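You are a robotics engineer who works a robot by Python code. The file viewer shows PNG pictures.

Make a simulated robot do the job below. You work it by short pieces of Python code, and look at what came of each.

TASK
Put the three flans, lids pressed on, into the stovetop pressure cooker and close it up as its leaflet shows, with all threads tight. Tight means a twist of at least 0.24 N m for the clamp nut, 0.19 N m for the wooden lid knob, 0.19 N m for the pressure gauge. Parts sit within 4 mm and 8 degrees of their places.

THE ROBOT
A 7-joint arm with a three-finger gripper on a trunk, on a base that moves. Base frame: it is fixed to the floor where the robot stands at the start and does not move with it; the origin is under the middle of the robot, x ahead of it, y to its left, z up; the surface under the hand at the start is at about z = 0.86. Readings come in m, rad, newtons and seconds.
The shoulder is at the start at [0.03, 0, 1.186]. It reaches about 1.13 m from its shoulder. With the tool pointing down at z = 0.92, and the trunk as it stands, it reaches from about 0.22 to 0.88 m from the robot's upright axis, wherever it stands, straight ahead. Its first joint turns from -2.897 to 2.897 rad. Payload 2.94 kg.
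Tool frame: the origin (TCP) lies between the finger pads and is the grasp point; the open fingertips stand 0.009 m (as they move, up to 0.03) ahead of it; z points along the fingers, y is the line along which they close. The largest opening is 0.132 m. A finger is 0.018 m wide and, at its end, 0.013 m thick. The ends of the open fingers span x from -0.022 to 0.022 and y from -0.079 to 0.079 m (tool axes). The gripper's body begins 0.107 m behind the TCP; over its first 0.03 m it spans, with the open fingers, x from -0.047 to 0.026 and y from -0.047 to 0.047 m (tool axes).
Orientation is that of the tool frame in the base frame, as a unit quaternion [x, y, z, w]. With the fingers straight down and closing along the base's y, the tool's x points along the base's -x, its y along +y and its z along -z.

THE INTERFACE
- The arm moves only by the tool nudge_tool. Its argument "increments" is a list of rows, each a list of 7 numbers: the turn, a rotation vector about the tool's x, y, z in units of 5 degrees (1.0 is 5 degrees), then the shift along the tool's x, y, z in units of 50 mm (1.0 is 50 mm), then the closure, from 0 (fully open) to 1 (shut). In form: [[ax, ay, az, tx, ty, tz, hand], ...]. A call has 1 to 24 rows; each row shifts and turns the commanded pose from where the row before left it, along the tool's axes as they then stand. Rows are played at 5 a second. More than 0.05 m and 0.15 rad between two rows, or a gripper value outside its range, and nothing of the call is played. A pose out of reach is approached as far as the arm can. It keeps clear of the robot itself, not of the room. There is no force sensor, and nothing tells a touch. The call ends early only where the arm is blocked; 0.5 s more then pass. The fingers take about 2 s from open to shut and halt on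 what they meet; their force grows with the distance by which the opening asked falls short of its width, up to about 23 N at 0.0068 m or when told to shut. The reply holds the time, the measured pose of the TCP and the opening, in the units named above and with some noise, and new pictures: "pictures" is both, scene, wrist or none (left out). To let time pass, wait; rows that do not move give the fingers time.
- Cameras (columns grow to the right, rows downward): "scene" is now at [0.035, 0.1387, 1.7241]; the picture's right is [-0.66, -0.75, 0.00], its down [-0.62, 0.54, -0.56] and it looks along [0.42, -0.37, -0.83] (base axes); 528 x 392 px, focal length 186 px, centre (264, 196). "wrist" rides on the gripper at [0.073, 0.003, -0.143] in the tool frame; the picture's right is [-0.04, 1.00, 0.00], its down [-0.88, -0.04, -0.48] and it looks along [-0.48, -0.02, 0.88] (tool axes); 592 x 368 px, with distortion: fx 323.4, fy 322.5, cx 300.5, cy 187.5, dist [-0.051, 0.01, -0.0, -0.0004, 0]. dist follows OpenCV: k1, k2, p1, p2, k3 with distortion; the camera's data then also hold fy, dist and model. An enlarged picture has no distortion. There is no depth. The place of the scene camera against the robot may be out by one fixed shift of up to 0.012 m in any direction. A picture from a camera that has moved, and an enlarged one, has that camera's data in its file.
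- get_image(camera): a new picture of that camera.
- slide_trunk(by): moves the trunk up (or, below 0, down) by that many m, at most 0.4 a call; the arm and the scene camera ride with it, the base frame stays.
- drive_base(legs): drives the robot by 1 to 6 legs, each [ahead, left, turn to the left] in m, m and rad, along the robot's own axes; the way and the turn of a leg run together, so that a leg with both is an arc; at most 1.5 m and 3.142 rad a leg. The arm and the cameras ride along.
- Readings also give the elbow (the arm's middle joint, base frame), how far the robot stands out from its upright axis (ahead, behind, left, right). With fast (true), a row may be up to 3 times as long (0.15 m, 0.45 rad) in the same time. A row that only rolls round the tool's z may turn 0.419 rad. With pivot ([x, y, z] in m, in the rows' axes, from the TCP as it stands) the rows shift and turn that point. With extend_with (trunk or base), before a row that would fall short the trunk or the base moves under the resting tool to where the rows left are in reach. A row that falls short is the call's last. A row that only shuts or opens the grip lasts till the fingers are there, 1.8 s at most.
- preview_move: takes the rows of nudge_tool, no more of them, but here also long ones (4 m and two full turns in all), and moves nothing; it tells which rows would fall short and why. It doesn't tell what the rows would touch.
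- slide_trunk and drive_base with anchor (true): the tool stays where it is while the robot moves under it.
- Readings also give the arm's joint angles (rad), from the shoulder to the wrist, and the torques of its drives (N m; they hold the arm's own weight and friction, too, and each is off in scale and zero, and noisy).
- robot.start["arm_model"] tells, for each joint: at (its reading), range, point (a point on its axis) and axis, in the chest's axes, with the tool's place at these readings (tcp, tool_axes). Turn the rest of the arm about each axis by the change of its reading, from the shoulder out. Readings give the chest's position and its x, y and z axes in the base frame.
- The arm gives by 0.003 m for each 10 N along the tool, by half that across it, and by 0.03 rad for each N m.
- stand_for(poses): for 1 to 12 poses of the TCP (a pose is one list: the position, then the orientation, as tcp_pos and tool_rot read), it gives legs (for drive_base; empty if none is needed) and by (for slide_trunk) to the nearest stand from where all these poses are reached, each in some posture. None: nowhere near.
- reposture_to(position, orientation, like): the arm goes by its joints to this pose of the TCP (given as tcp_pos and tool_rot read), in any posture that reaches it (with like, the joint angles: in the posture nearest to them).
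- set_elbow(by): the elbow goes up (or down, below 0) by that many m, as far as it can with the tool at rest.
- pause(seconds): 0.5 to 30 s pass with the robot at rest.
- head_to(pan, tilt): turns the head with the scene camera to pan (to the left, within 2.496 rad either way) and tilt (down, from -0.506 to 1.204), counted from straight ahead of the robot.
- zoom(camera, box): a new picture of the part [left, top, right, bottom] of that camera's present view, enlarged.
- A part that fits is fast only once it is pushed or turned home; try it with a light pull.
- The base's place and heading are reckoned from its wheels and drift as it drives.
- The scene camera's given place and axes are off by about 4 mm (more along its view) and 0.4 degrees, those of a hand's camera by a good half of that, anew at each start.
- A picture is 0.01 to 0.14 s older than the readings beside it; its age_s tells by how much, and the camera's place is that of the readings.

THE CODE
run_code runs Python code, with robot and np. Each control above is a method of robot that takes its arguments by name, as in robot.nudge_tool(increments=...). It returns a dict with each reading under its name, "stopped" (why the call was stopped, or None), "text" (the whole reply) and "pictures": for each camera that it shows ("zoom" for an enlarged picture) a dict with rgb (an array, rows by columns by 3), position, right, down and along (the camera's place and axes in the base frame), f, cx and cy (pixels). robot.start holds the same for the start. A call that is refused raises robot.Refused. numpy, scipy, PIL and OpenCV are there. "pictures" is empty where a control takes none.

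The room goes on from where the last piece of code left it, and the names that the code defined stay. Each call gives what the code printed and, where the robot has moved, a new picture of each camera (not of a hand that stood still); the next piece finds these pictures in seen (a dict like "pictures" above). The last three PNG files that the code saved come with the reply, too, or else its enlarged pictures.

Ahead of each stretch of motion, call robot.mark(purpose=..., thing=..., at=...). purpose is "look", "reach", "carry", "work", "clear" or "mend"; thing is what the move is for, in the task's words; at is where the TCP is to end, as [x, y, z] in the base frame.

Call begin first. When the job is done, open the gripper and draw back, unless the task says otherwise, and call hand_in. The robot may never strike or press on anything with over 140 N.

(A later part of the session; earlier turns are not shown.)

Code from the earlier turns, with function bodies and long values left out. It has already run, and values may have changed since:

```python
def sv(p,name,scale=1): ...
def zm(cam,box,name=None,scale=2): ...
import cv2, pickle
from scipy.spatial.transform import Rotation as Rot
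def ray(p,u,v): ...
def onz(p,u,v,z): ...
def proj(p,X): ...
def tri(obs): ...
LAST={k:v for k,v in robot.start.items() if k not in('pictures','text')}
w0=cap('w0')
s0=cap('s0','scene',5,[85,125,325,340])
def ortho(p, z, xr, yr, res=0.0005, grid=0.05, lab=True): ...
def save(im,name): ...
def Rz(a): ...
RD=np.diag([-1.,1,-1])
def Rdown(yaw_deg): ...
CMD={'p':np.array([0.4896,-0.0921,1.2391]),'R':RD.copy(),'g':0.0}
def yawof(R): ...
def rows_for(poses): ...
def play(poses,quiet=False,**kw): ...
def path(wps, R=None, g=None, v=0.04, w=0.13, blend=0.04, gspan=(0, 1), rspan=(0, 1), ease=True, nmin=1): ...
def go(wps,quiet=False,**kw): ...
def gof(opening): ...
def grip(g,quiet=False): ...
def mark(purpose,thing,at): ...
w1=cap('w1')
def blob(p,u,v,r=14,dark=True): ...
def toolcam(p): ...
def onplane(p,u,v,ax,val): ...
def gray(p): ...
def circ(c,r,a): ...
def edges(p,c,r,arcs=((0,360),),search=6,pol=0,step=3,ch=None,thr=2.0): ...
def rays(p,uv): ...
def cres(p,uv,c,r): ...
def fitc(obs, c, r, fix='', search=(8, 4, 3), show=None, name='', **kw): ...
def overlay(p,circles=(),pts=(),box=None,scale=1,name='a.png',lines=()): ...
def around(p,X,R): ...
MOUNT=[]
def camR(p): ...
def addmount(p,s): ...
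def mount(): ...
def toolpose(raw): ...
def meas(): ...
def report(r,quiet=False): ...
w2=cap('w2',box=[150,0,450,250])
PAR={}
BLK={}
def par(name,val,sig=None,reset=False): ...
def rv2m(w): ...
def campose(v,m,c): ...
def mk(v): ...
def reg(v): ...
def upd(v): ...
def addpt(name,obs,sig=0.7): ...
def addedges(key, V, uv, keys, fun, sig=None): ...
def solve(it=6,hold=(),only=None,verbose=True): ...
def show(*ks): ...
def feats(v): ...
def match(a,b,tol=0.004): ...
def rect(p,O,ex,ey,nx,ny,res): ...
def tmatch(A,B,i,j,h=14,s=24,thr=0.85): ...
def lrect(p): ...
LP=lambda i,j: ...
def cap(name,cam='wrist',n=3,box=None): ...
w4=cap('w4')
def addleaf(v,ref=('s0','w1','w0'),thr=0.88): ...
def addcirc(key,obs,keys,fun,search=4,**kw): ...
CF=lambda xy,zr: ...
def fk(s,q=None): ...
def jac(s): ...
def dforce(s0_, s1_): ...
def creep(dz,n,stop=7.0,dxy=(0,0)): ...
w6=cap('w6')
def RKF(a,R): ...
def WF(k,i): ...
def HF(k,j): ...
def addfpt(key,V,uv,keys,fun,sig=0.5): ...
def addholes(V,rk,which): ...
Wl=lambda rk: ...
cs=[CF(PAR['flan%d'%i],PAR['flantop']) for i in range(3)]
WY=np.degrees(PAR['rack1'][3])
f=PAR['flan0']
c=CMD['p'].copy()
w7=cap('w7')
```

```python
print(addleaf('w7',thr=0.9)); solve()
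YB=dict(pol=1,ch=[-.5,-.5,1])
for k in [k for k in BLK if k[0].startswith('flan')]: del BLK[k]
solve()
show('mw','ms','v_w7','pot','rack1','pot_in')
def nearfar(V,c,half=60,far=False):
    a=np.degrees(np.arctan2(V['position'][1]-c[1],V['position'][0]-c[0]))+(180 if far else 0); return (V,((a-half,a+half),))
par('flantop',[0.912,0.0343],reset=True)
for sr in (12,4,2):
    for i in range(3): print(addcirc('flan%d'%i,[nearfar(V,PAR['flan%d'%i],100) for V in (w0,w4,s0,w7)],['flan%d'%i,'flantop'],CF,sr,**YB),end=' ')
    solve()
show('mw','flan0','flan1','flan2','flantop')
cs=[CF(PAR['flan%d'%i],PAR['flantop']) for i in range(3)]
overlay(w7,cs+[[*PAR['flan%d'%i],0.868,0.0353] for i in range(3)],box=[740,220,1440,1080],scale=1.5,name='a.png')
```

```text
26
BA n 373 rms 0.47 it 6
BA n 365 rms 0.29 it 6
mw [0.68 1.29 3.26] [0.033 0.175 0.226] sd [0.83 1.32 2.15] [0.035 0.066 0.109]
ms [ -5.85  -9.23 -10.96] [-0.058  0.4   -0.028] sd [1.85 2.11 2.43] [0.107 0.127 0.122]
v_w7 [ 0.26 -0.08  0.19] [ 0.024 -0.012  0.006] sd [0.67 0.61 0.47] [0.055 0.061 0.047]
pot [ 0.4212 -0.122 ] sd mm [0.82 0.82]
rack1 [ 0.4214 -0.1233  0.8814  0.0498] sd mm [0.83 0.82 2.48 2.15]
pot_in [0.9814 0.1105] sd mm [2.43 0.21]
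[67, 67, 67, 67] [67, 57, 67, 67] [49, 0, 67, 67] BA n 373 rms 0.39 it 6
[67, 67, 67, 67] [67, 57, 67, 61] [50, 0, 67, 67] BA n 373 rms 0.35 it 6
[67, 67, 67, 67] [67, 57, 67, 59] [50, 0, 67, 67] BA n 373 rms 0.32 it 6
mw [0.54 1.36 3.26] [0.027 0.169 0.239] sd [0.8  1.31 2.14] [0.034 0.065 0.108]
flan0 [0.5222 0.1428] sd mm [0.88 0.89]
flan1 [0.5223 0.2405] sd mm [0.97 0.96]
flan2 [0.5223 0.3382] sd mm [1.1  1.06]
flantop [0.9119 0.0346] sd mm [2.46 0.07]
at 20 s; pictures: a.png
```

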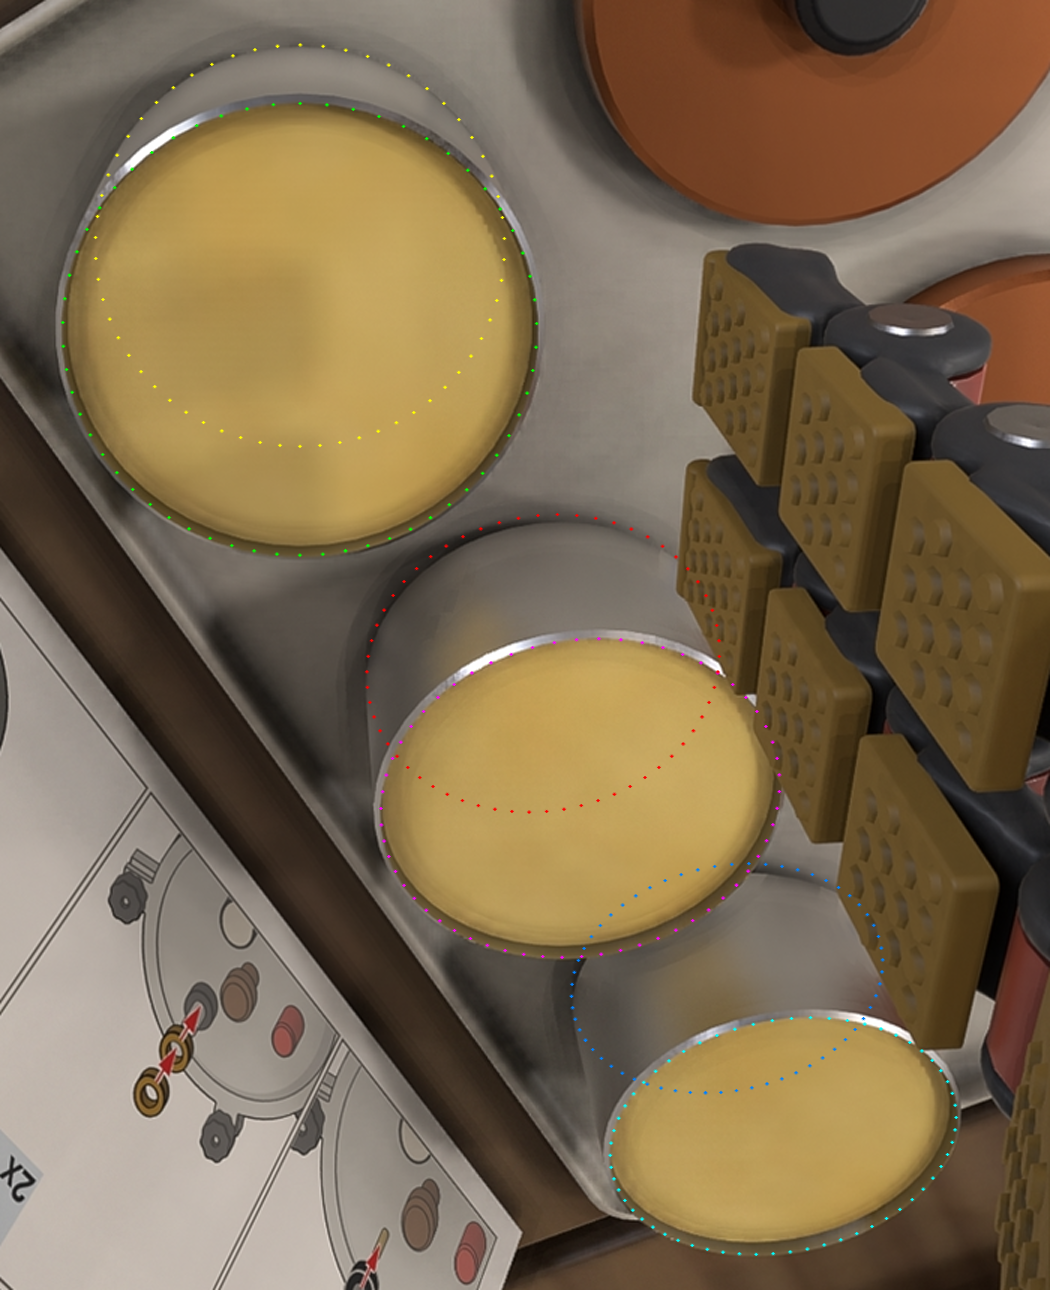

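```python
def est(V):
    P,R=campose(V,np.zeros(6),PAR['v_'+V['name']]); t,M=mount(); Rt=R@M.T; return P-Rt@t,Rt
print(est(w7)[0]-CMD['p'],mount()[0],np.mean([m[0] for m in MOUNT],0))
f=PAR['flan0']
go([[f[0],f[1]+0.0005,0.95],[f[0],f[1]+0.0005,0.912]],g=gof(0.084),v=0.025)
grip(1.0)
w8=cap('w8'); overlay(w8,[CF(PAR['flan%d'%i],PAR['flantop']) for i in range(3)],name='a.png')
```

```text
[ 0.0003 -0.0015 -0.0015] [ 0.0731  0.0025 -0.1432] [ 0.0731  0.0018 -0.1432]
t=21.9 p [0.5204 0.1429 0.9109] err [-1.8 -0.4 -1.1] rd [1.2 0.5 1.2] rot [-0.14  0.3  -0.03] yaw 62.8 open 0.0847 q7 -0.81 tq [0.73, -24.39, -19.41, -8.68, 0.08, -0.03, 0.27] 
t=23.3 p [0.5216 0.1428 0.9118] err [-0.6 -0.5 -0.2] rd [-0.4  0.3  0.4] rot [-0.2   0.14 -0.19] yaw 62.7 open 0.0708 q7 -0.81 tq [0.04, -23.28, -19.12, -9.1, 0.03, -0.25, 0.26]
at 23 s; pictures: scene, wrist, a.png
```

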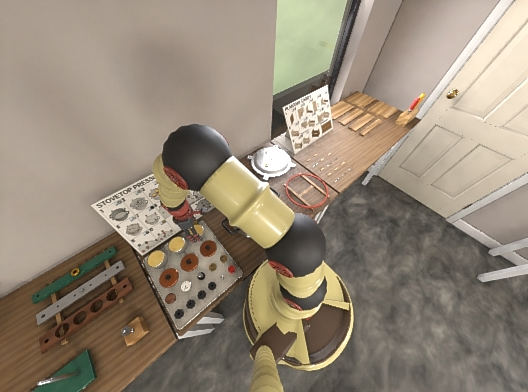

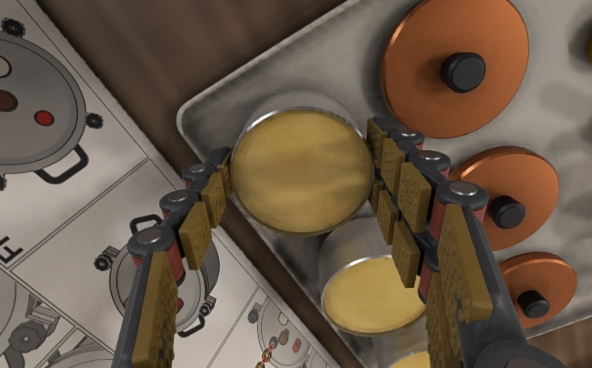

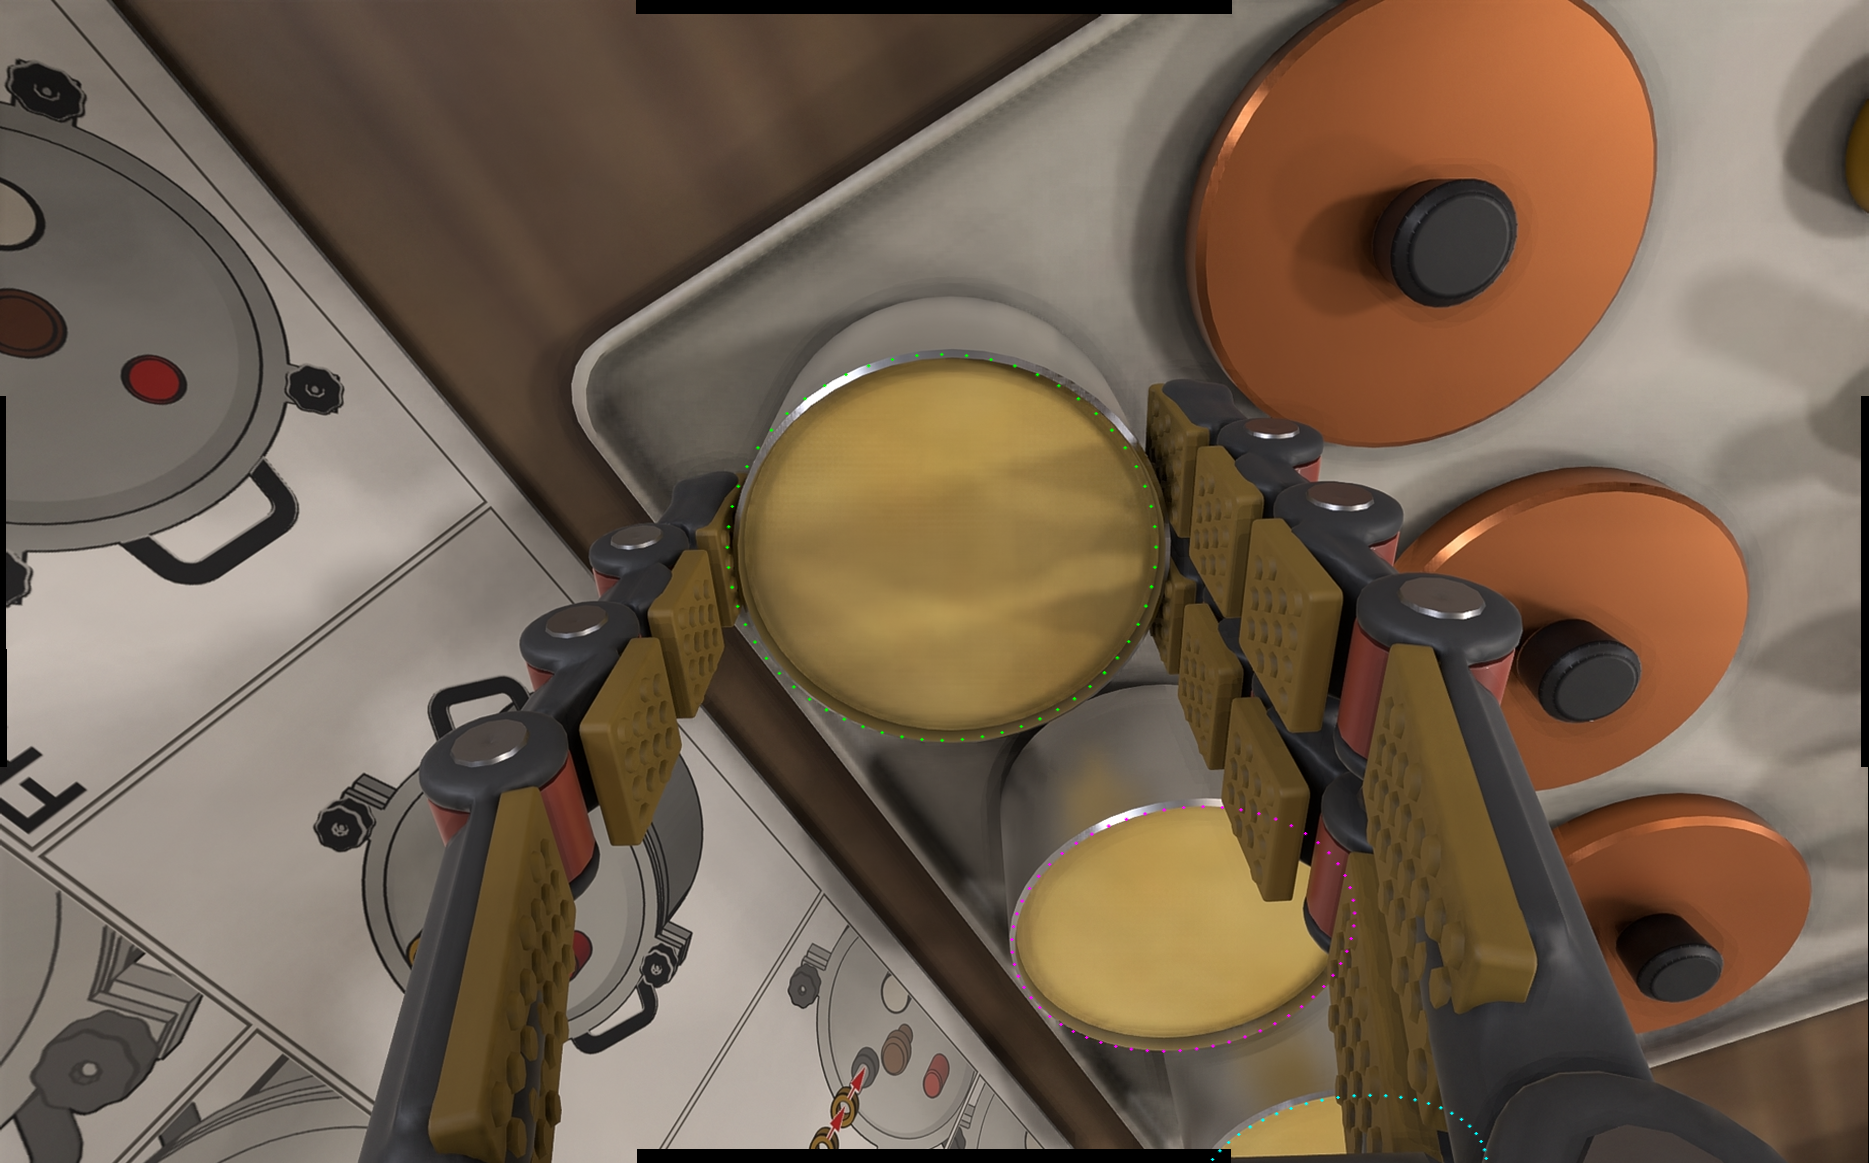

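```python
def handview(V):
    # the view as it would be with the TCP at the origin, fingers down, heading 0
    t,M=mount(); m=PAR['mw']; P=t+M@m[:3]; R=M@rv2m(m[3:]); q=dict(V); P=RD@P; R=RD@R
    q.update(position=P,right=R[:,0],down=R[:,1],along=R[:,2]); gray(V); q['G']=V['G']; return q
print(addleaf('w8',thr=0.9))
print(addcirc('flan1',[(w8,((-150,-20),))],['flan1','flantop'],CF,5,**YB)); solve()
for i in range(3): PAR['flid%d'%i]+=[0.0045,0.001]
par('flidrim',[0.876,0.0385]); par('flidknob',[0.892,0.0085])
OB=dict(pol=1,ch=[-.7,0,.7])
def flobs(i): return {0:[w0,w4,s0,w7,w8],1:[w0,w4,s0,w8],2:[s0,w8]}[i]
for sr in (14,6,3):
    for i in range(3): print(addcirc('flid%d'%i,[nearfar(V,PAR['flid%d'%i],80,True) for V in flobs(i)],['flid%d'%i,'flidrim'],CF,sr,**OB),end=' ')
    solve()
show('mw','v_w8','flid0','flid1','flid2','flidrim','pot','rack1')
print(est(w8)[0]-CMD['p'])
h=handview(w8); z=PAR['flantop'][0]-est(w8)[0][2]
cup=fitc([(h,((110,250),))],[0,0,z],PAR['flantop'][1],fix='r',name='cup in hand',search=(10,4,2),**YB)
cup=fitc([(h,((110,250),))],[0,0,z],PAR['flantop'][1],fix='zr',name='cup in hand',search=(10,4,2),**YB)
overlay(w8,[CF(PAR['flid%d'%i],PAR[k]) for i in range(3) for k in('flidrim','flidknob')],box=[1100,0,1869,1100],name='a.png')
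overlay(h,[cup],box=[650,250,1250,800],scale=2,name='b.png')
```

```text
11
[36]
BA n 379 rms 0.33 it 6
[39, 54, 54, 54, 52] [37, 13, 54, 41] [54, 37] BA n 387 rms 0.39 it 6
[39, 54, 54, 54, 53] [37, 13, 54, 41] [54, 37] BA n 387 rms 0.39 it 6
[39, 54, 54, 54, 51] [37, 13, 54, 41] [54, 37] BA n 387 rms 0.39 it 6
mw [0.62 1.23 3.36] [0.054 0.134 0.213] sd [0.67 1.25 2.12] [0.032 0.064 0.107]
v_w8 [-0.22  0.3  -0.99] [ 0.152 -0.134 -0.074] sd [0.49 0.46 0.39] [0.037 0.039 0.03 ]
flid0 [0.4275 0.1433] sd mm [0.67 0.67]
flid1 [0.4275 0.241 ] sd mm [0.78 0.75]
flid2 [0.4277 0.3389] sd mm [0.93 0.87]
flidrim [0.8756 0.0386] sd mm [2.46 0.08]
pot [ 0.4211 -0.1222] sd mm [0.65 0.66]
rack1 [ 0.4213 -0.1235  0.881   0.0496] sd mm [0.67 0.66 2.46 2.13]
[-0.0004 -0.0013  0.0007]
cup in hand c [ 0.0009  0.001  -0.0003] r 0.0346 n [43] med|res| 0.23 px inl 1.00
cup in hand c [ 0.0012  0.001  -0.0016] r 0.0346 n [42] med|res| 0.28 px inl 0.98
at 23 s; pictures: a.png, b.png
```

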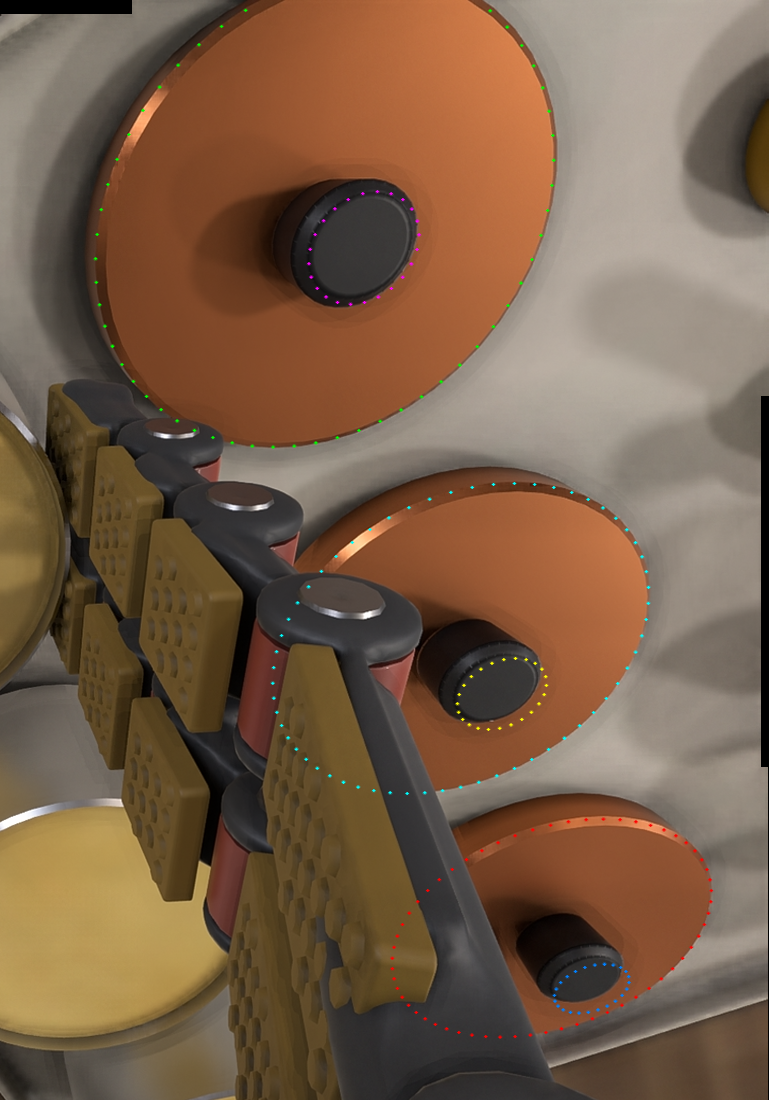

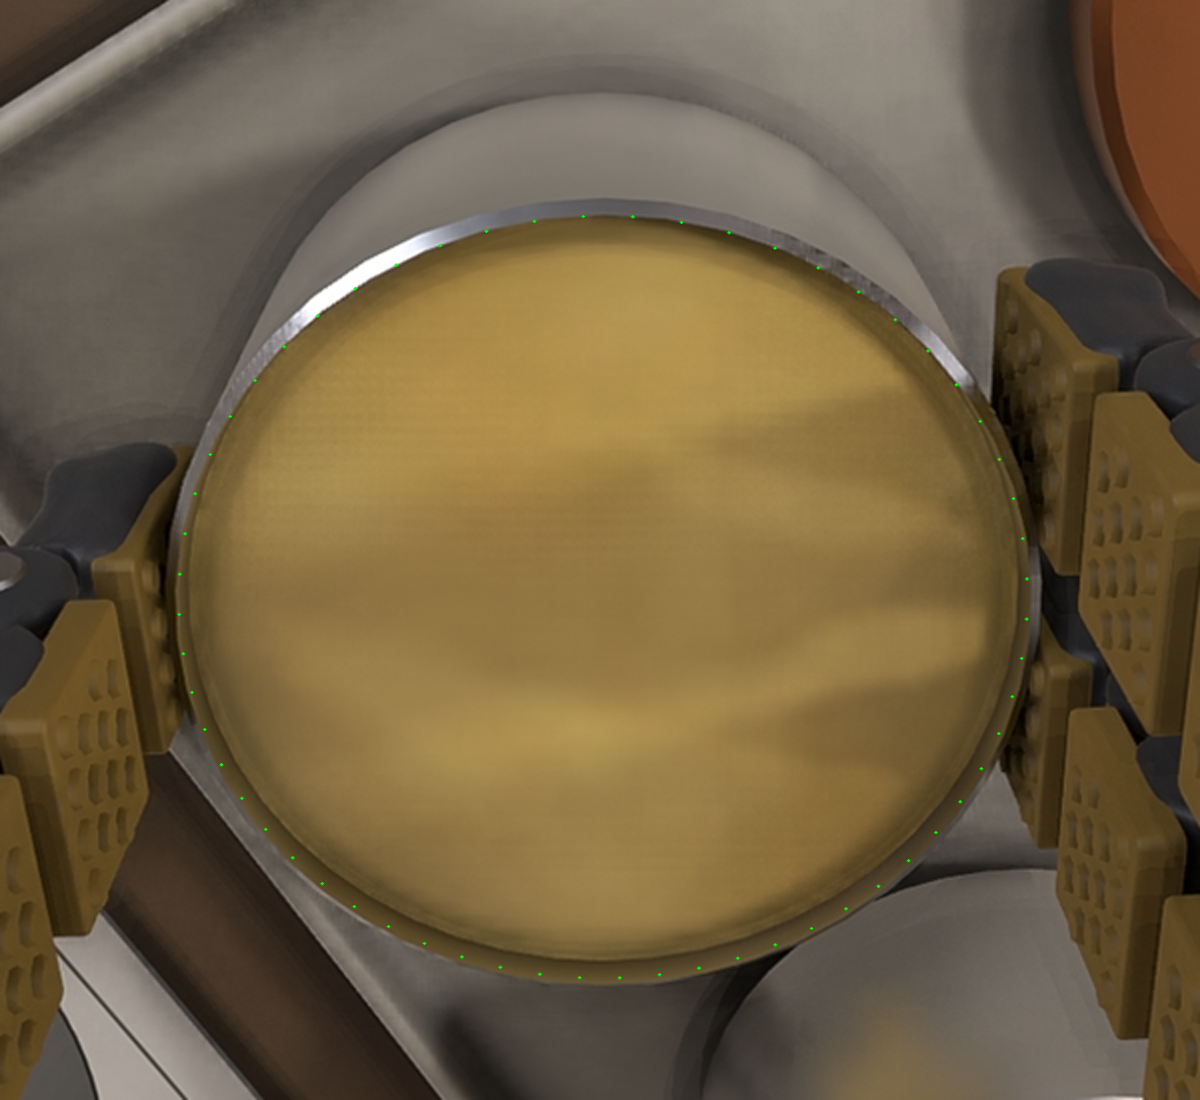

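```python
def well(k): return np.array(WF(k,2)(PAR['rack1'],PAR['well']))
def tcp_for(xy,off,yaw): return np.array(xy[:2])-(Rz(np.radians(yaw))@np.array([off[0],off[1],0]))[:2]
off=np.array([0.001,0.001]); t=tcp_for(well(2),off,WY+60); print(t)
mark('carry','first flan',[t[0],t[1],0.927])
c=CMD['p'].copy()
go([[c[0],c[1],1.095],[t[0],t[1],1.095],[t[0],t[1],0.945]],v=0.032,blend=0.045)
w9=cap('w9'); overlay(w9,[CF(PAR['pot'],PAR['pot_in']),CF(PAR['pot'],PAR['pot_out'])]+Wl('rack1'),name='a.png')
```

```text
[ 0.3939 -0.179 ]
t=29.0 p [ 0.3948 -0.1789  0.9436] err [ 0.8  0.1 -1.4] rd [ 0.6  1.5 -0.4] rot [-0.14  0.14 -0.18] yaw 62.7 open 0.0708 q7 -1.54 tq [0.03, -18.27, -18.51, -9.54, 0.02, 0.08, 0.14]
at 29 s; pictures: scene, wrist, a.png
```

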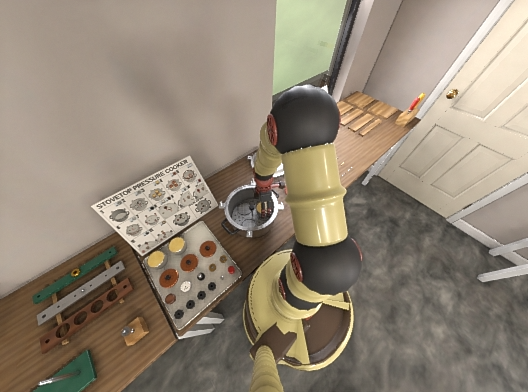

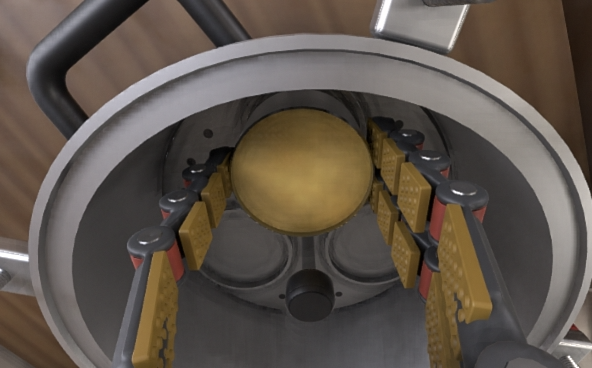

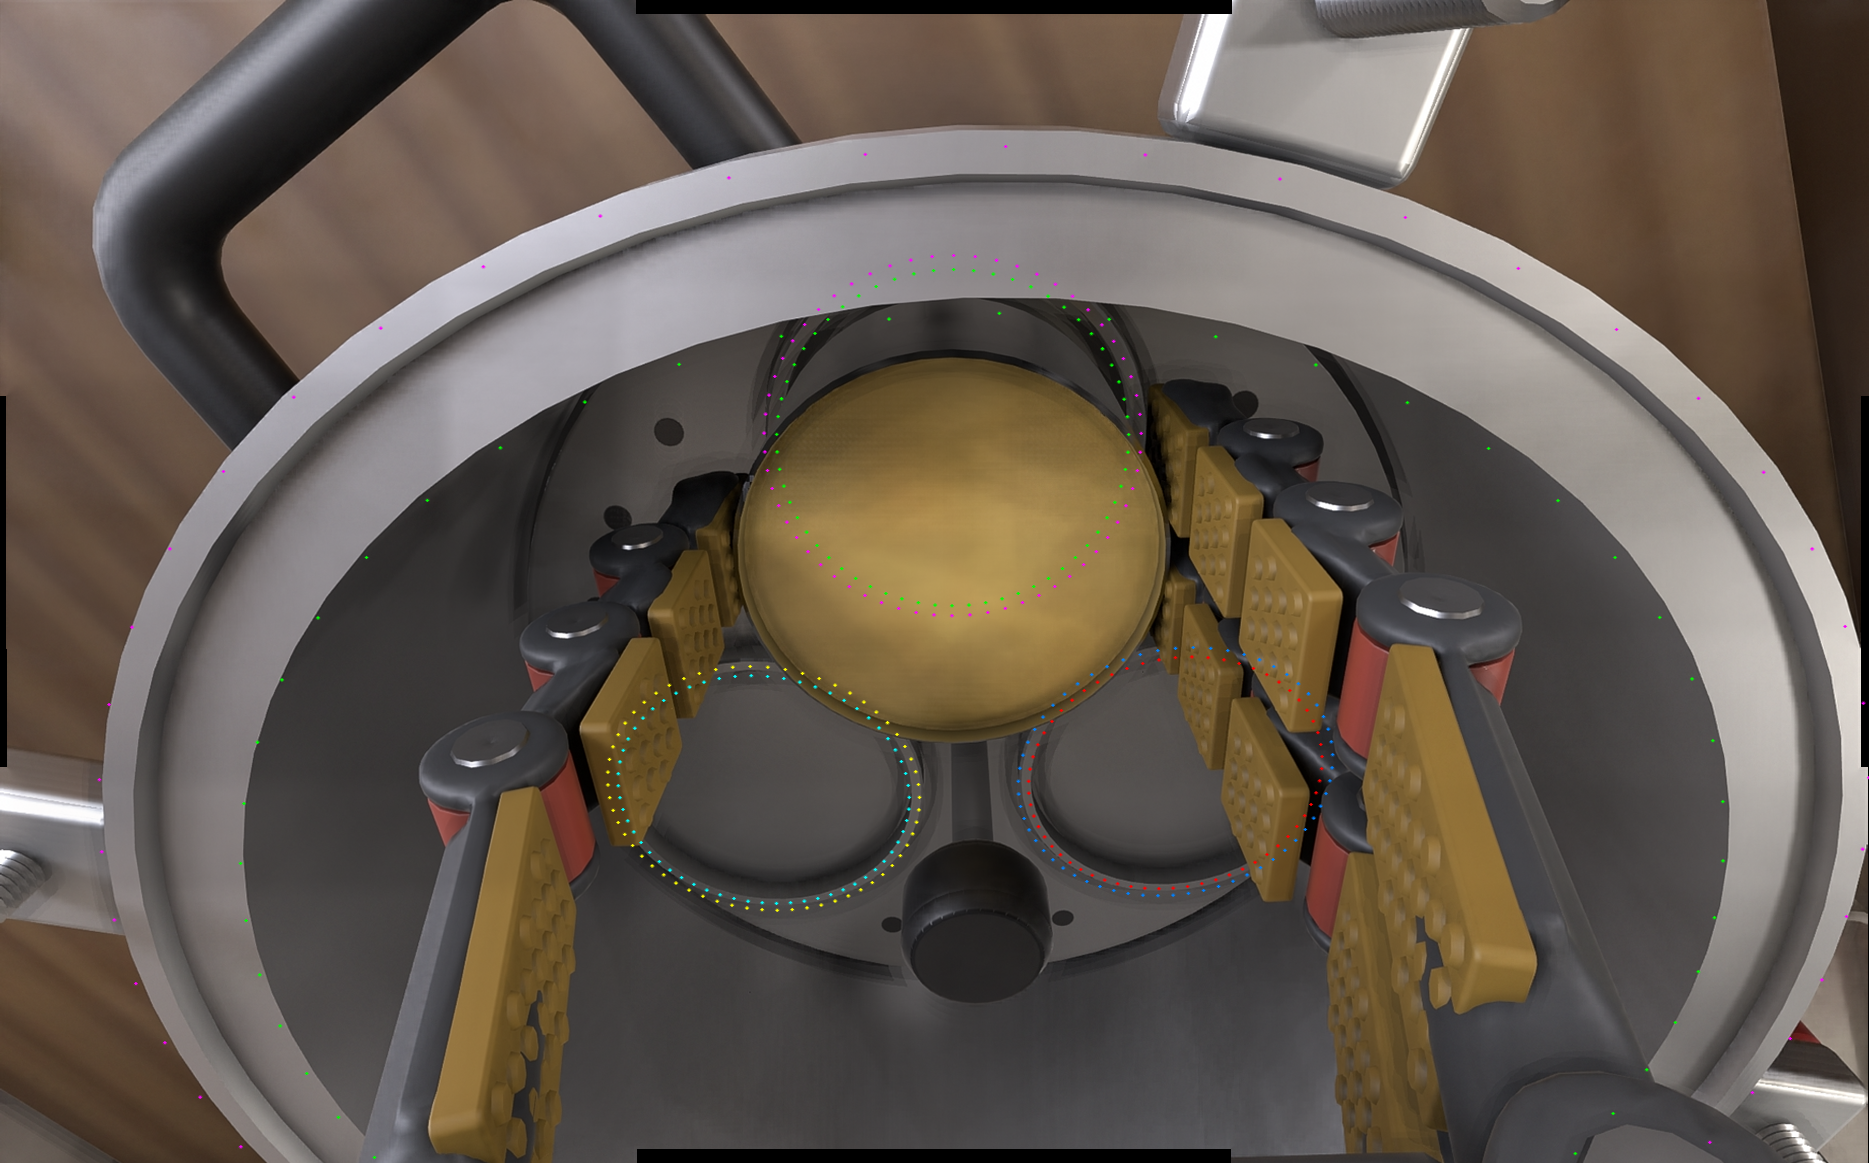

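```python
def maskhull(V,q,pts):
    pts=np.array(pts); ok=((pts-q['position'])@q['along'])>0.01
    uv=proj(q,pts[ok]); m=np.zeros(V['valid'].shape,'uint8'); cv2.fillConvexPoly(m,cv2.convexHull(np.clip(uv,-5000,8000).astype(np.int32)),1); V['valid']&=(m==0)
def maskhand(V,held=None):
    q=handview(V); o=V['state']['opening']/2
    for sg,hx in((-1,0.012),(1,0.025)):
        maskhull(V,q,[(x,sg*y,z) for x in(-hx,hx) for y in(o-0.001,o+0.022) for z in(-0.031,0.06)])
        maskhull(V,q,[(x,sg*y,z) for x in(-hx,hx) for y,z in((o-0.001,0.04),(o+0.024,0.04),(0.015,0.11),(0.05,0.11))])
    if held: 
        r,z0,z1=held; a=np.linspace(0,6.283,40); maskhull(V,q,np.vstack([circ([0,0,z0],r,a),circ([0,0,z1],r,a)]))
def potfit(V,srs=(25,8,3),outer=True,wells=(),sol=True):
    for sr in srs:
        n=addcirc('pot_in',[V],['pot','pot_in'],CF,sr,pol=1)
        if outer and sr<10: n+=addcirc('pot_out',[V],['pot','pot_out'],CF,sr,pol=-1)
        if sr<5:
            for k in wells: n+=addcirc('wl1%d'%k,[V],['rack1','well'],WF(k,2),sr,pol=1,thr=1.0)
        solve(only=['v_'+V['name']],verbose=False)
    print(n)
    if sol: solve()
maskhand(w9,(0.038,0,-0.047))
potfit(w9,wells=(0,1))
show('mw','v_w9','pot','pot_in','pot_out','rack1')
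def report_rel(V,off,target):
    p,R=est(V); c=p+R@RD@np.array([off[0],off[1],off[2] if len(off)>2 else 0]); d=np.array(target[:2])-c[:2]
    print('tool',p,'tool-cmd mm',np.round((p-CMD['p'])*1e3,2),'tilt',np.round(np.degrees(Rot.from_matrix(R@CMD['R'].T).as_rotvec()),2),'needed shift mm',np.round(d*1e3,2)); return d
cup=fitc([(handview(dict(w9,valid=np.ones_like(w9['valid']))),((110,250),))],[0,0,-0.001],PAR['flantop'][1],fix='zr',name='cup in hand',search=(10,4,2),**YB)
d=report_rel(w9,[cup[0],cup[1],-0.046],well(2))
V=dict(w9); V['rgb']=(w9['rgb']*np.where(w9['valid'],1,0.5)[...,None]).astype('uint8')
overlay(V,[CF(PAR['pot'],PAR['pot_in']),CF(PAR['pot'],PAR['pot_out'])]+Wl('rack1'),name='a.png')
```

```text
[46, 51, 48, 41]
BA n 393 rms 0.39 it 6
mw [-0.04  1.32  3.51] [0.063 0.108 0.264] sd [0.51 1.2  2.11] [0.028 0.052 0.085]
v_w9 [-0.22  0.78 -0.1 ] [ 0.049  0.002 -0.005] sd [0.54 0.5  0.29] [0.036 0.036 0.037]
pot [ 0.4212 -0.1228] sd mm [0.5 0.5]
pot_in [0.9805 0.1108] sd mm [2.4  0.16]
pot_out [0.9835 0.1268] sd mm [2.4  0.18]
rack1 [ 0.4213 -0.1241  0.8805  0.0485] sd mm [0.51 0.5  2.43 1.68]
cup in hand c [ 0.001   0.0002 -0.001 ] r 0.0347 n [42] med|res| 0.17 px inl 1.00
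tool [ 0.3952 -0.1785  0.944 ] tool-cmd mm [ 1.29  0.49 -1.02] tilt [-0.18  0.16 -0.18] needed shift mm [-1.86 -0.66]
at 29 s; pictures: a.png
```

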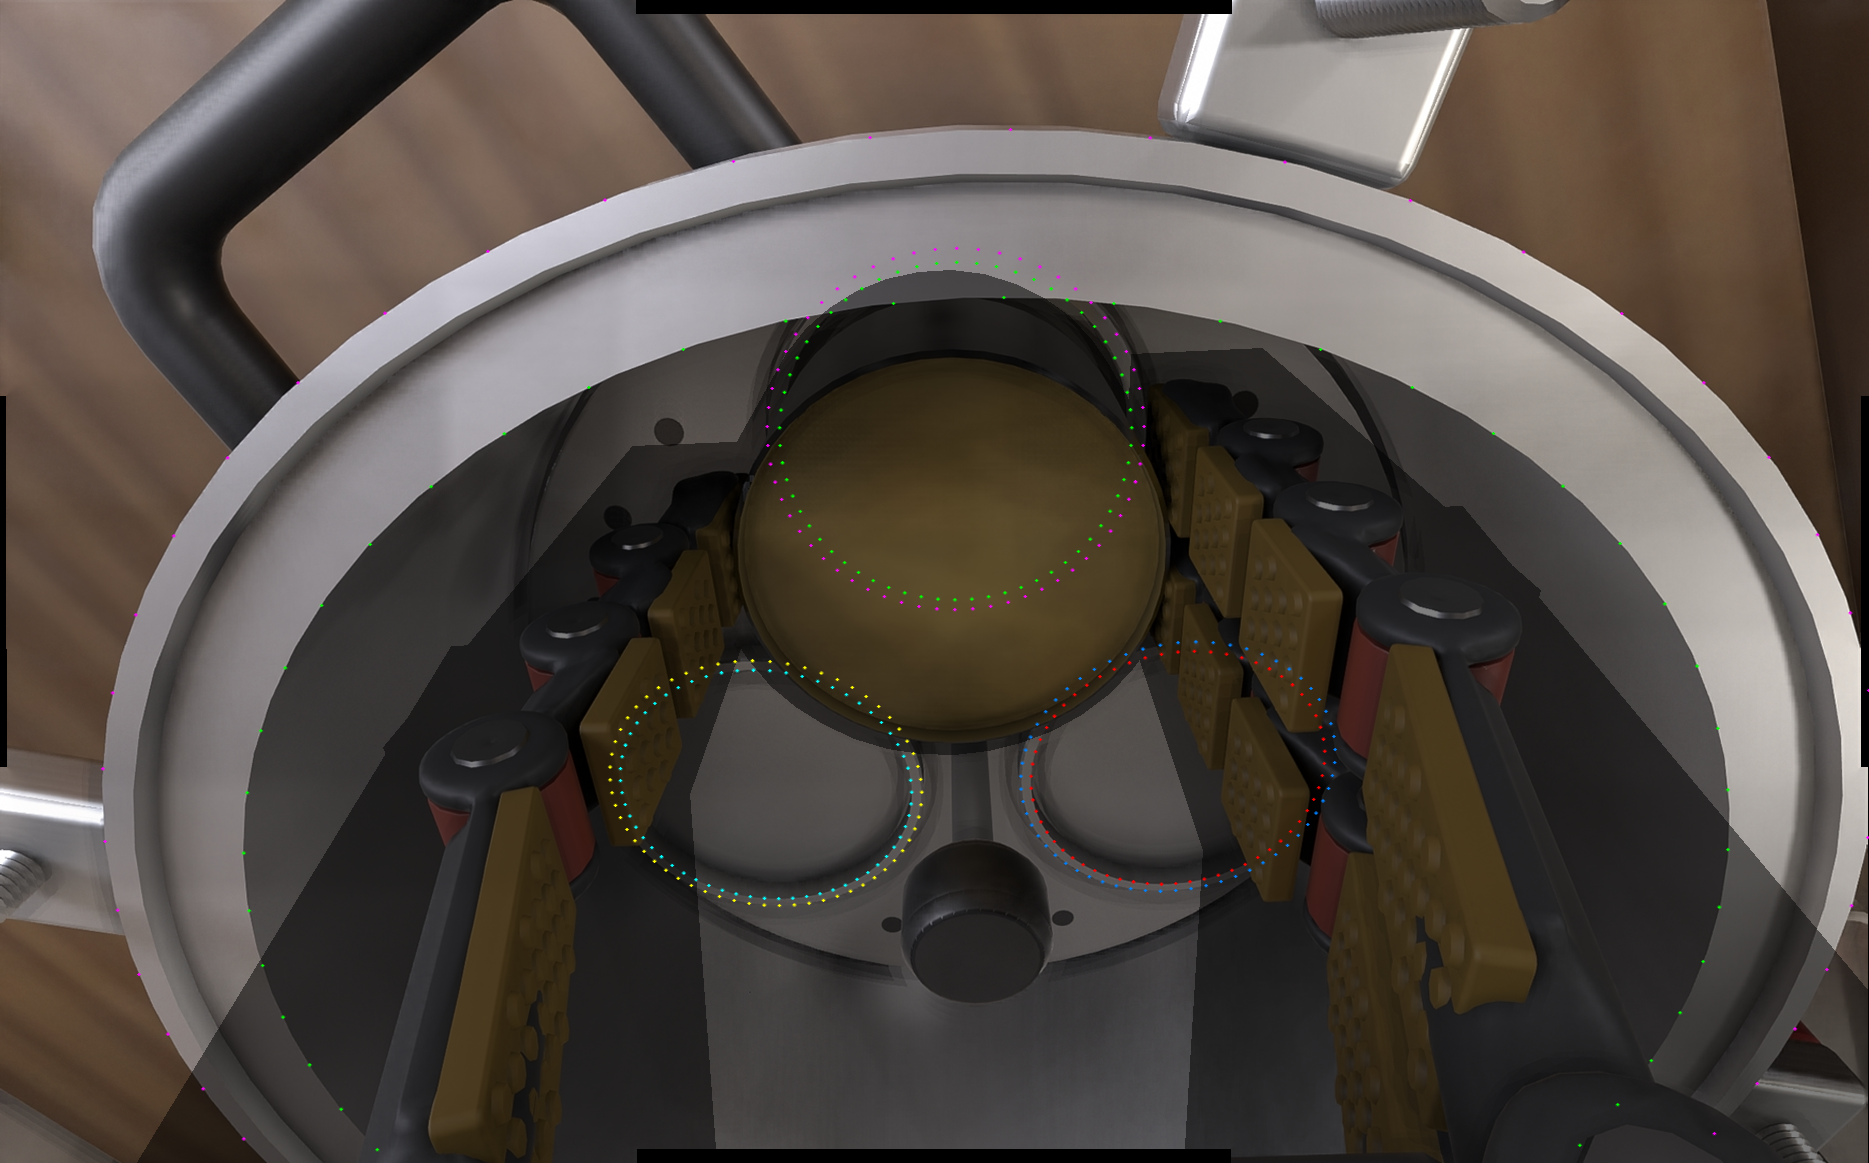

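```python
ref=dict(LAST); c=CMD['p']+[-0.0016,-0.0006,0]
go([[c[0],c[1],0.940],[c[0],c[1],0.9285]],v=0.005,blend=0.003); print(dforce(ref,LAST))
V=cap('w10',box=[100,0,500,290]); sv(V,'a.png')
```

```text
t=30.5 p [ 0.3922 -0.1792  0.9278] err [-0.1  0.4 -0.7] rd [-0.4  1.7 -1.6] rot [-0.11  0.11 -0.1 ] yaw 62.7 open 0.0708 q7 -1.55 tq [0.73, -18.92, -18.3, -8.06, -0.06, 0.11, 0.28] 
[ 1.8368  0.7533 -0.5397]
at 31 s; pictures: scene, wrist, a.png
```

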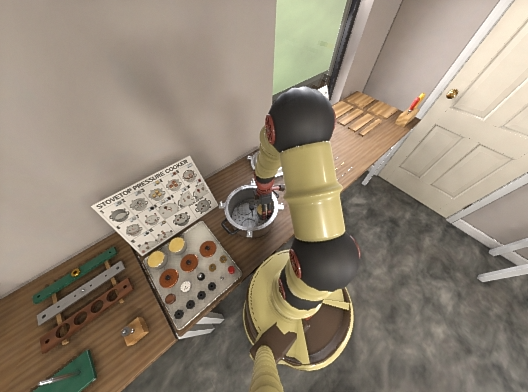

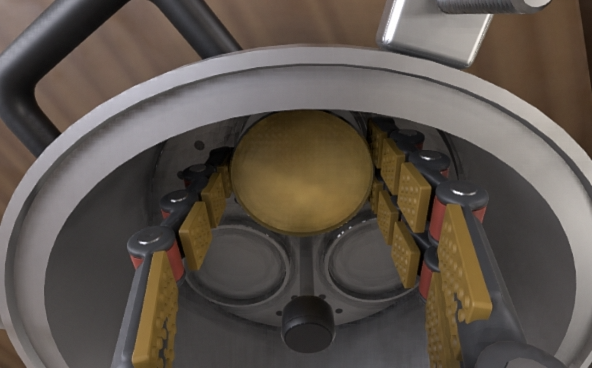

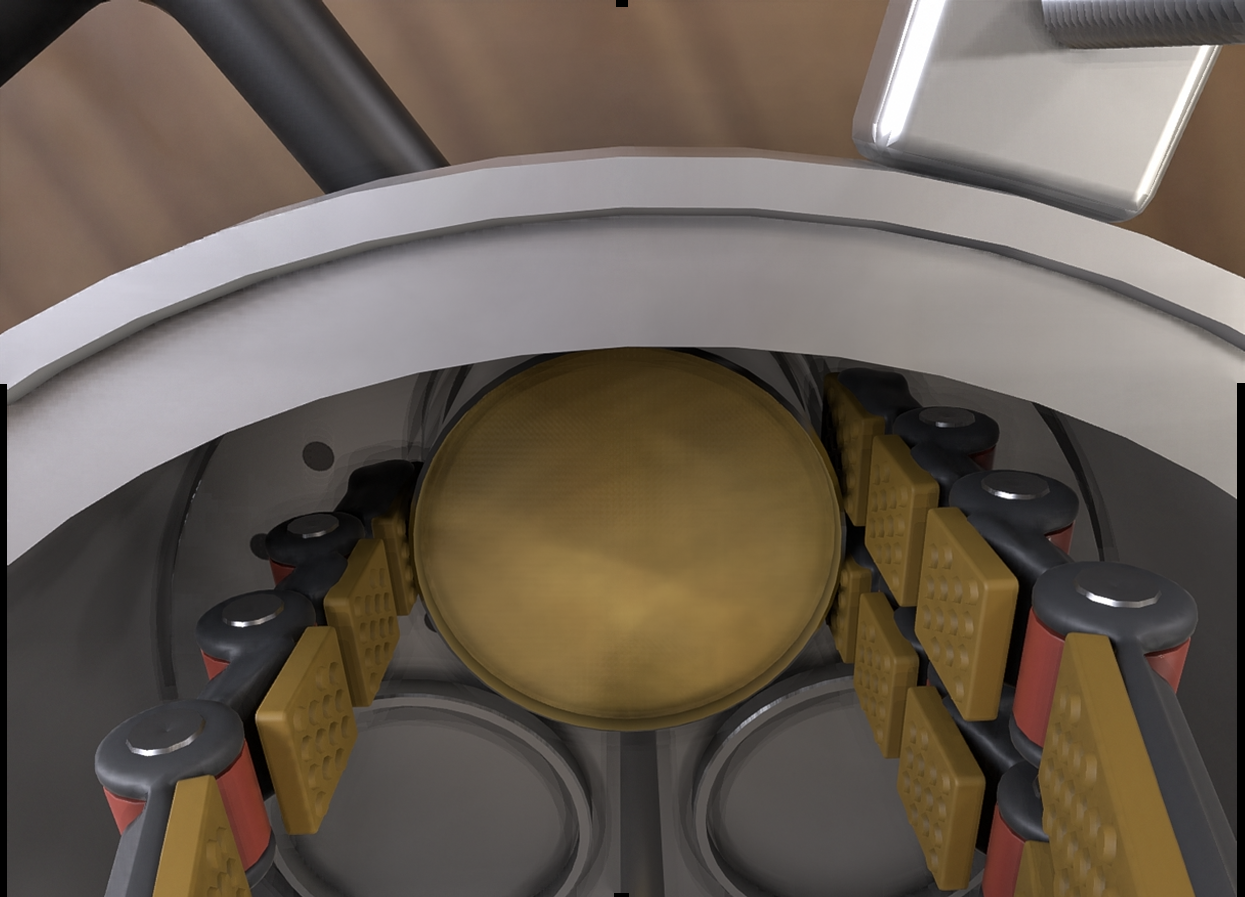

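```python
creep(-0.0025,3,stop=3.5)
```

```text
t=30.9 p [ 0.392  -0.1808  0.9259] err [-0.3 -1.2 -0.1] rd [-0.2  1.   0.5] rot [-0.13  0.04 -0.22] yaw 62.6 open 0.0708 q7 -1.55 tq [0.43, -17.52, -16.92, -7.91, -0.15, -0.1, 0.2] 
   dF [-1.   0.1  4.3]
at 31 s; pictures: scene, wrist
```

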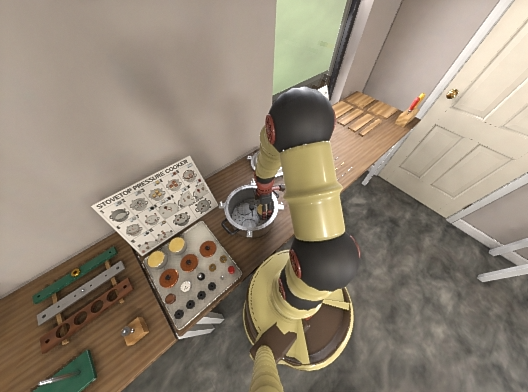

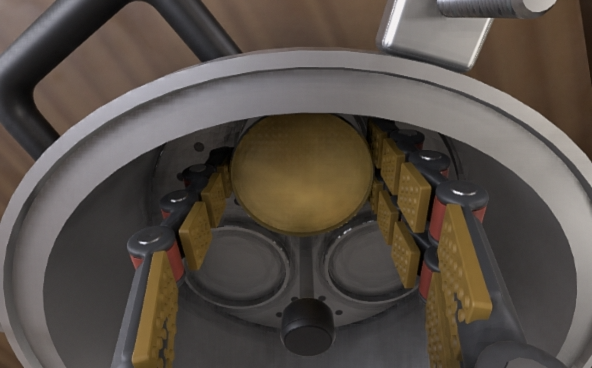

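```python
mark('clear','first flan',CMD['p']+[0,0,0.16])
grip(gof(0.081))
f=PAR['flan1']; c=CMD['p'].copy()
mark('reach','second flan',[f[0],f[1],0.912])
r=go([[c[0],c[1],1.10],[f[0],f[1],1.10],[f[0],f[1],0.965]],R=Rdown(WY-60),g=gof(0.086),v=0.04,w=0.14,blend=0.05,rspan=(0.16,0.9),gspan=(0.3,0.8))
w11=cap('w11'); 
overlay(w11,[CF(PAR['flan%d'%i],PAR['flantop']) for i in range(3)],name='a.png')
```

```text
t=31.7 p [ 0.3929 -0.1794  0.9239] err [ 0.6  0.2 -2.1] rd [-1.9 -0.   0.1] rot [-0.18  0.14 -0.23] yaw 62.6 open 0.0812 q7 -1.55 tq [1.35, -19.16, -16.85, -7.87, 0.07, -0.01, 0.16] 
t=37.5 p [0.5234 0.2398 0.964 ] err [ 0.5 -0.8 -1. ] rd [-0.8  0.  -0.4] rot [-0.34 -0.   -0.19] yaw -57.3 open 0.0853 q7 1.46 tq [0.11, -26.36, -20.37, -10.55, -0.07, -0.11, 0.37]
at 38 s; pictures: scene, wrist, a.png
```

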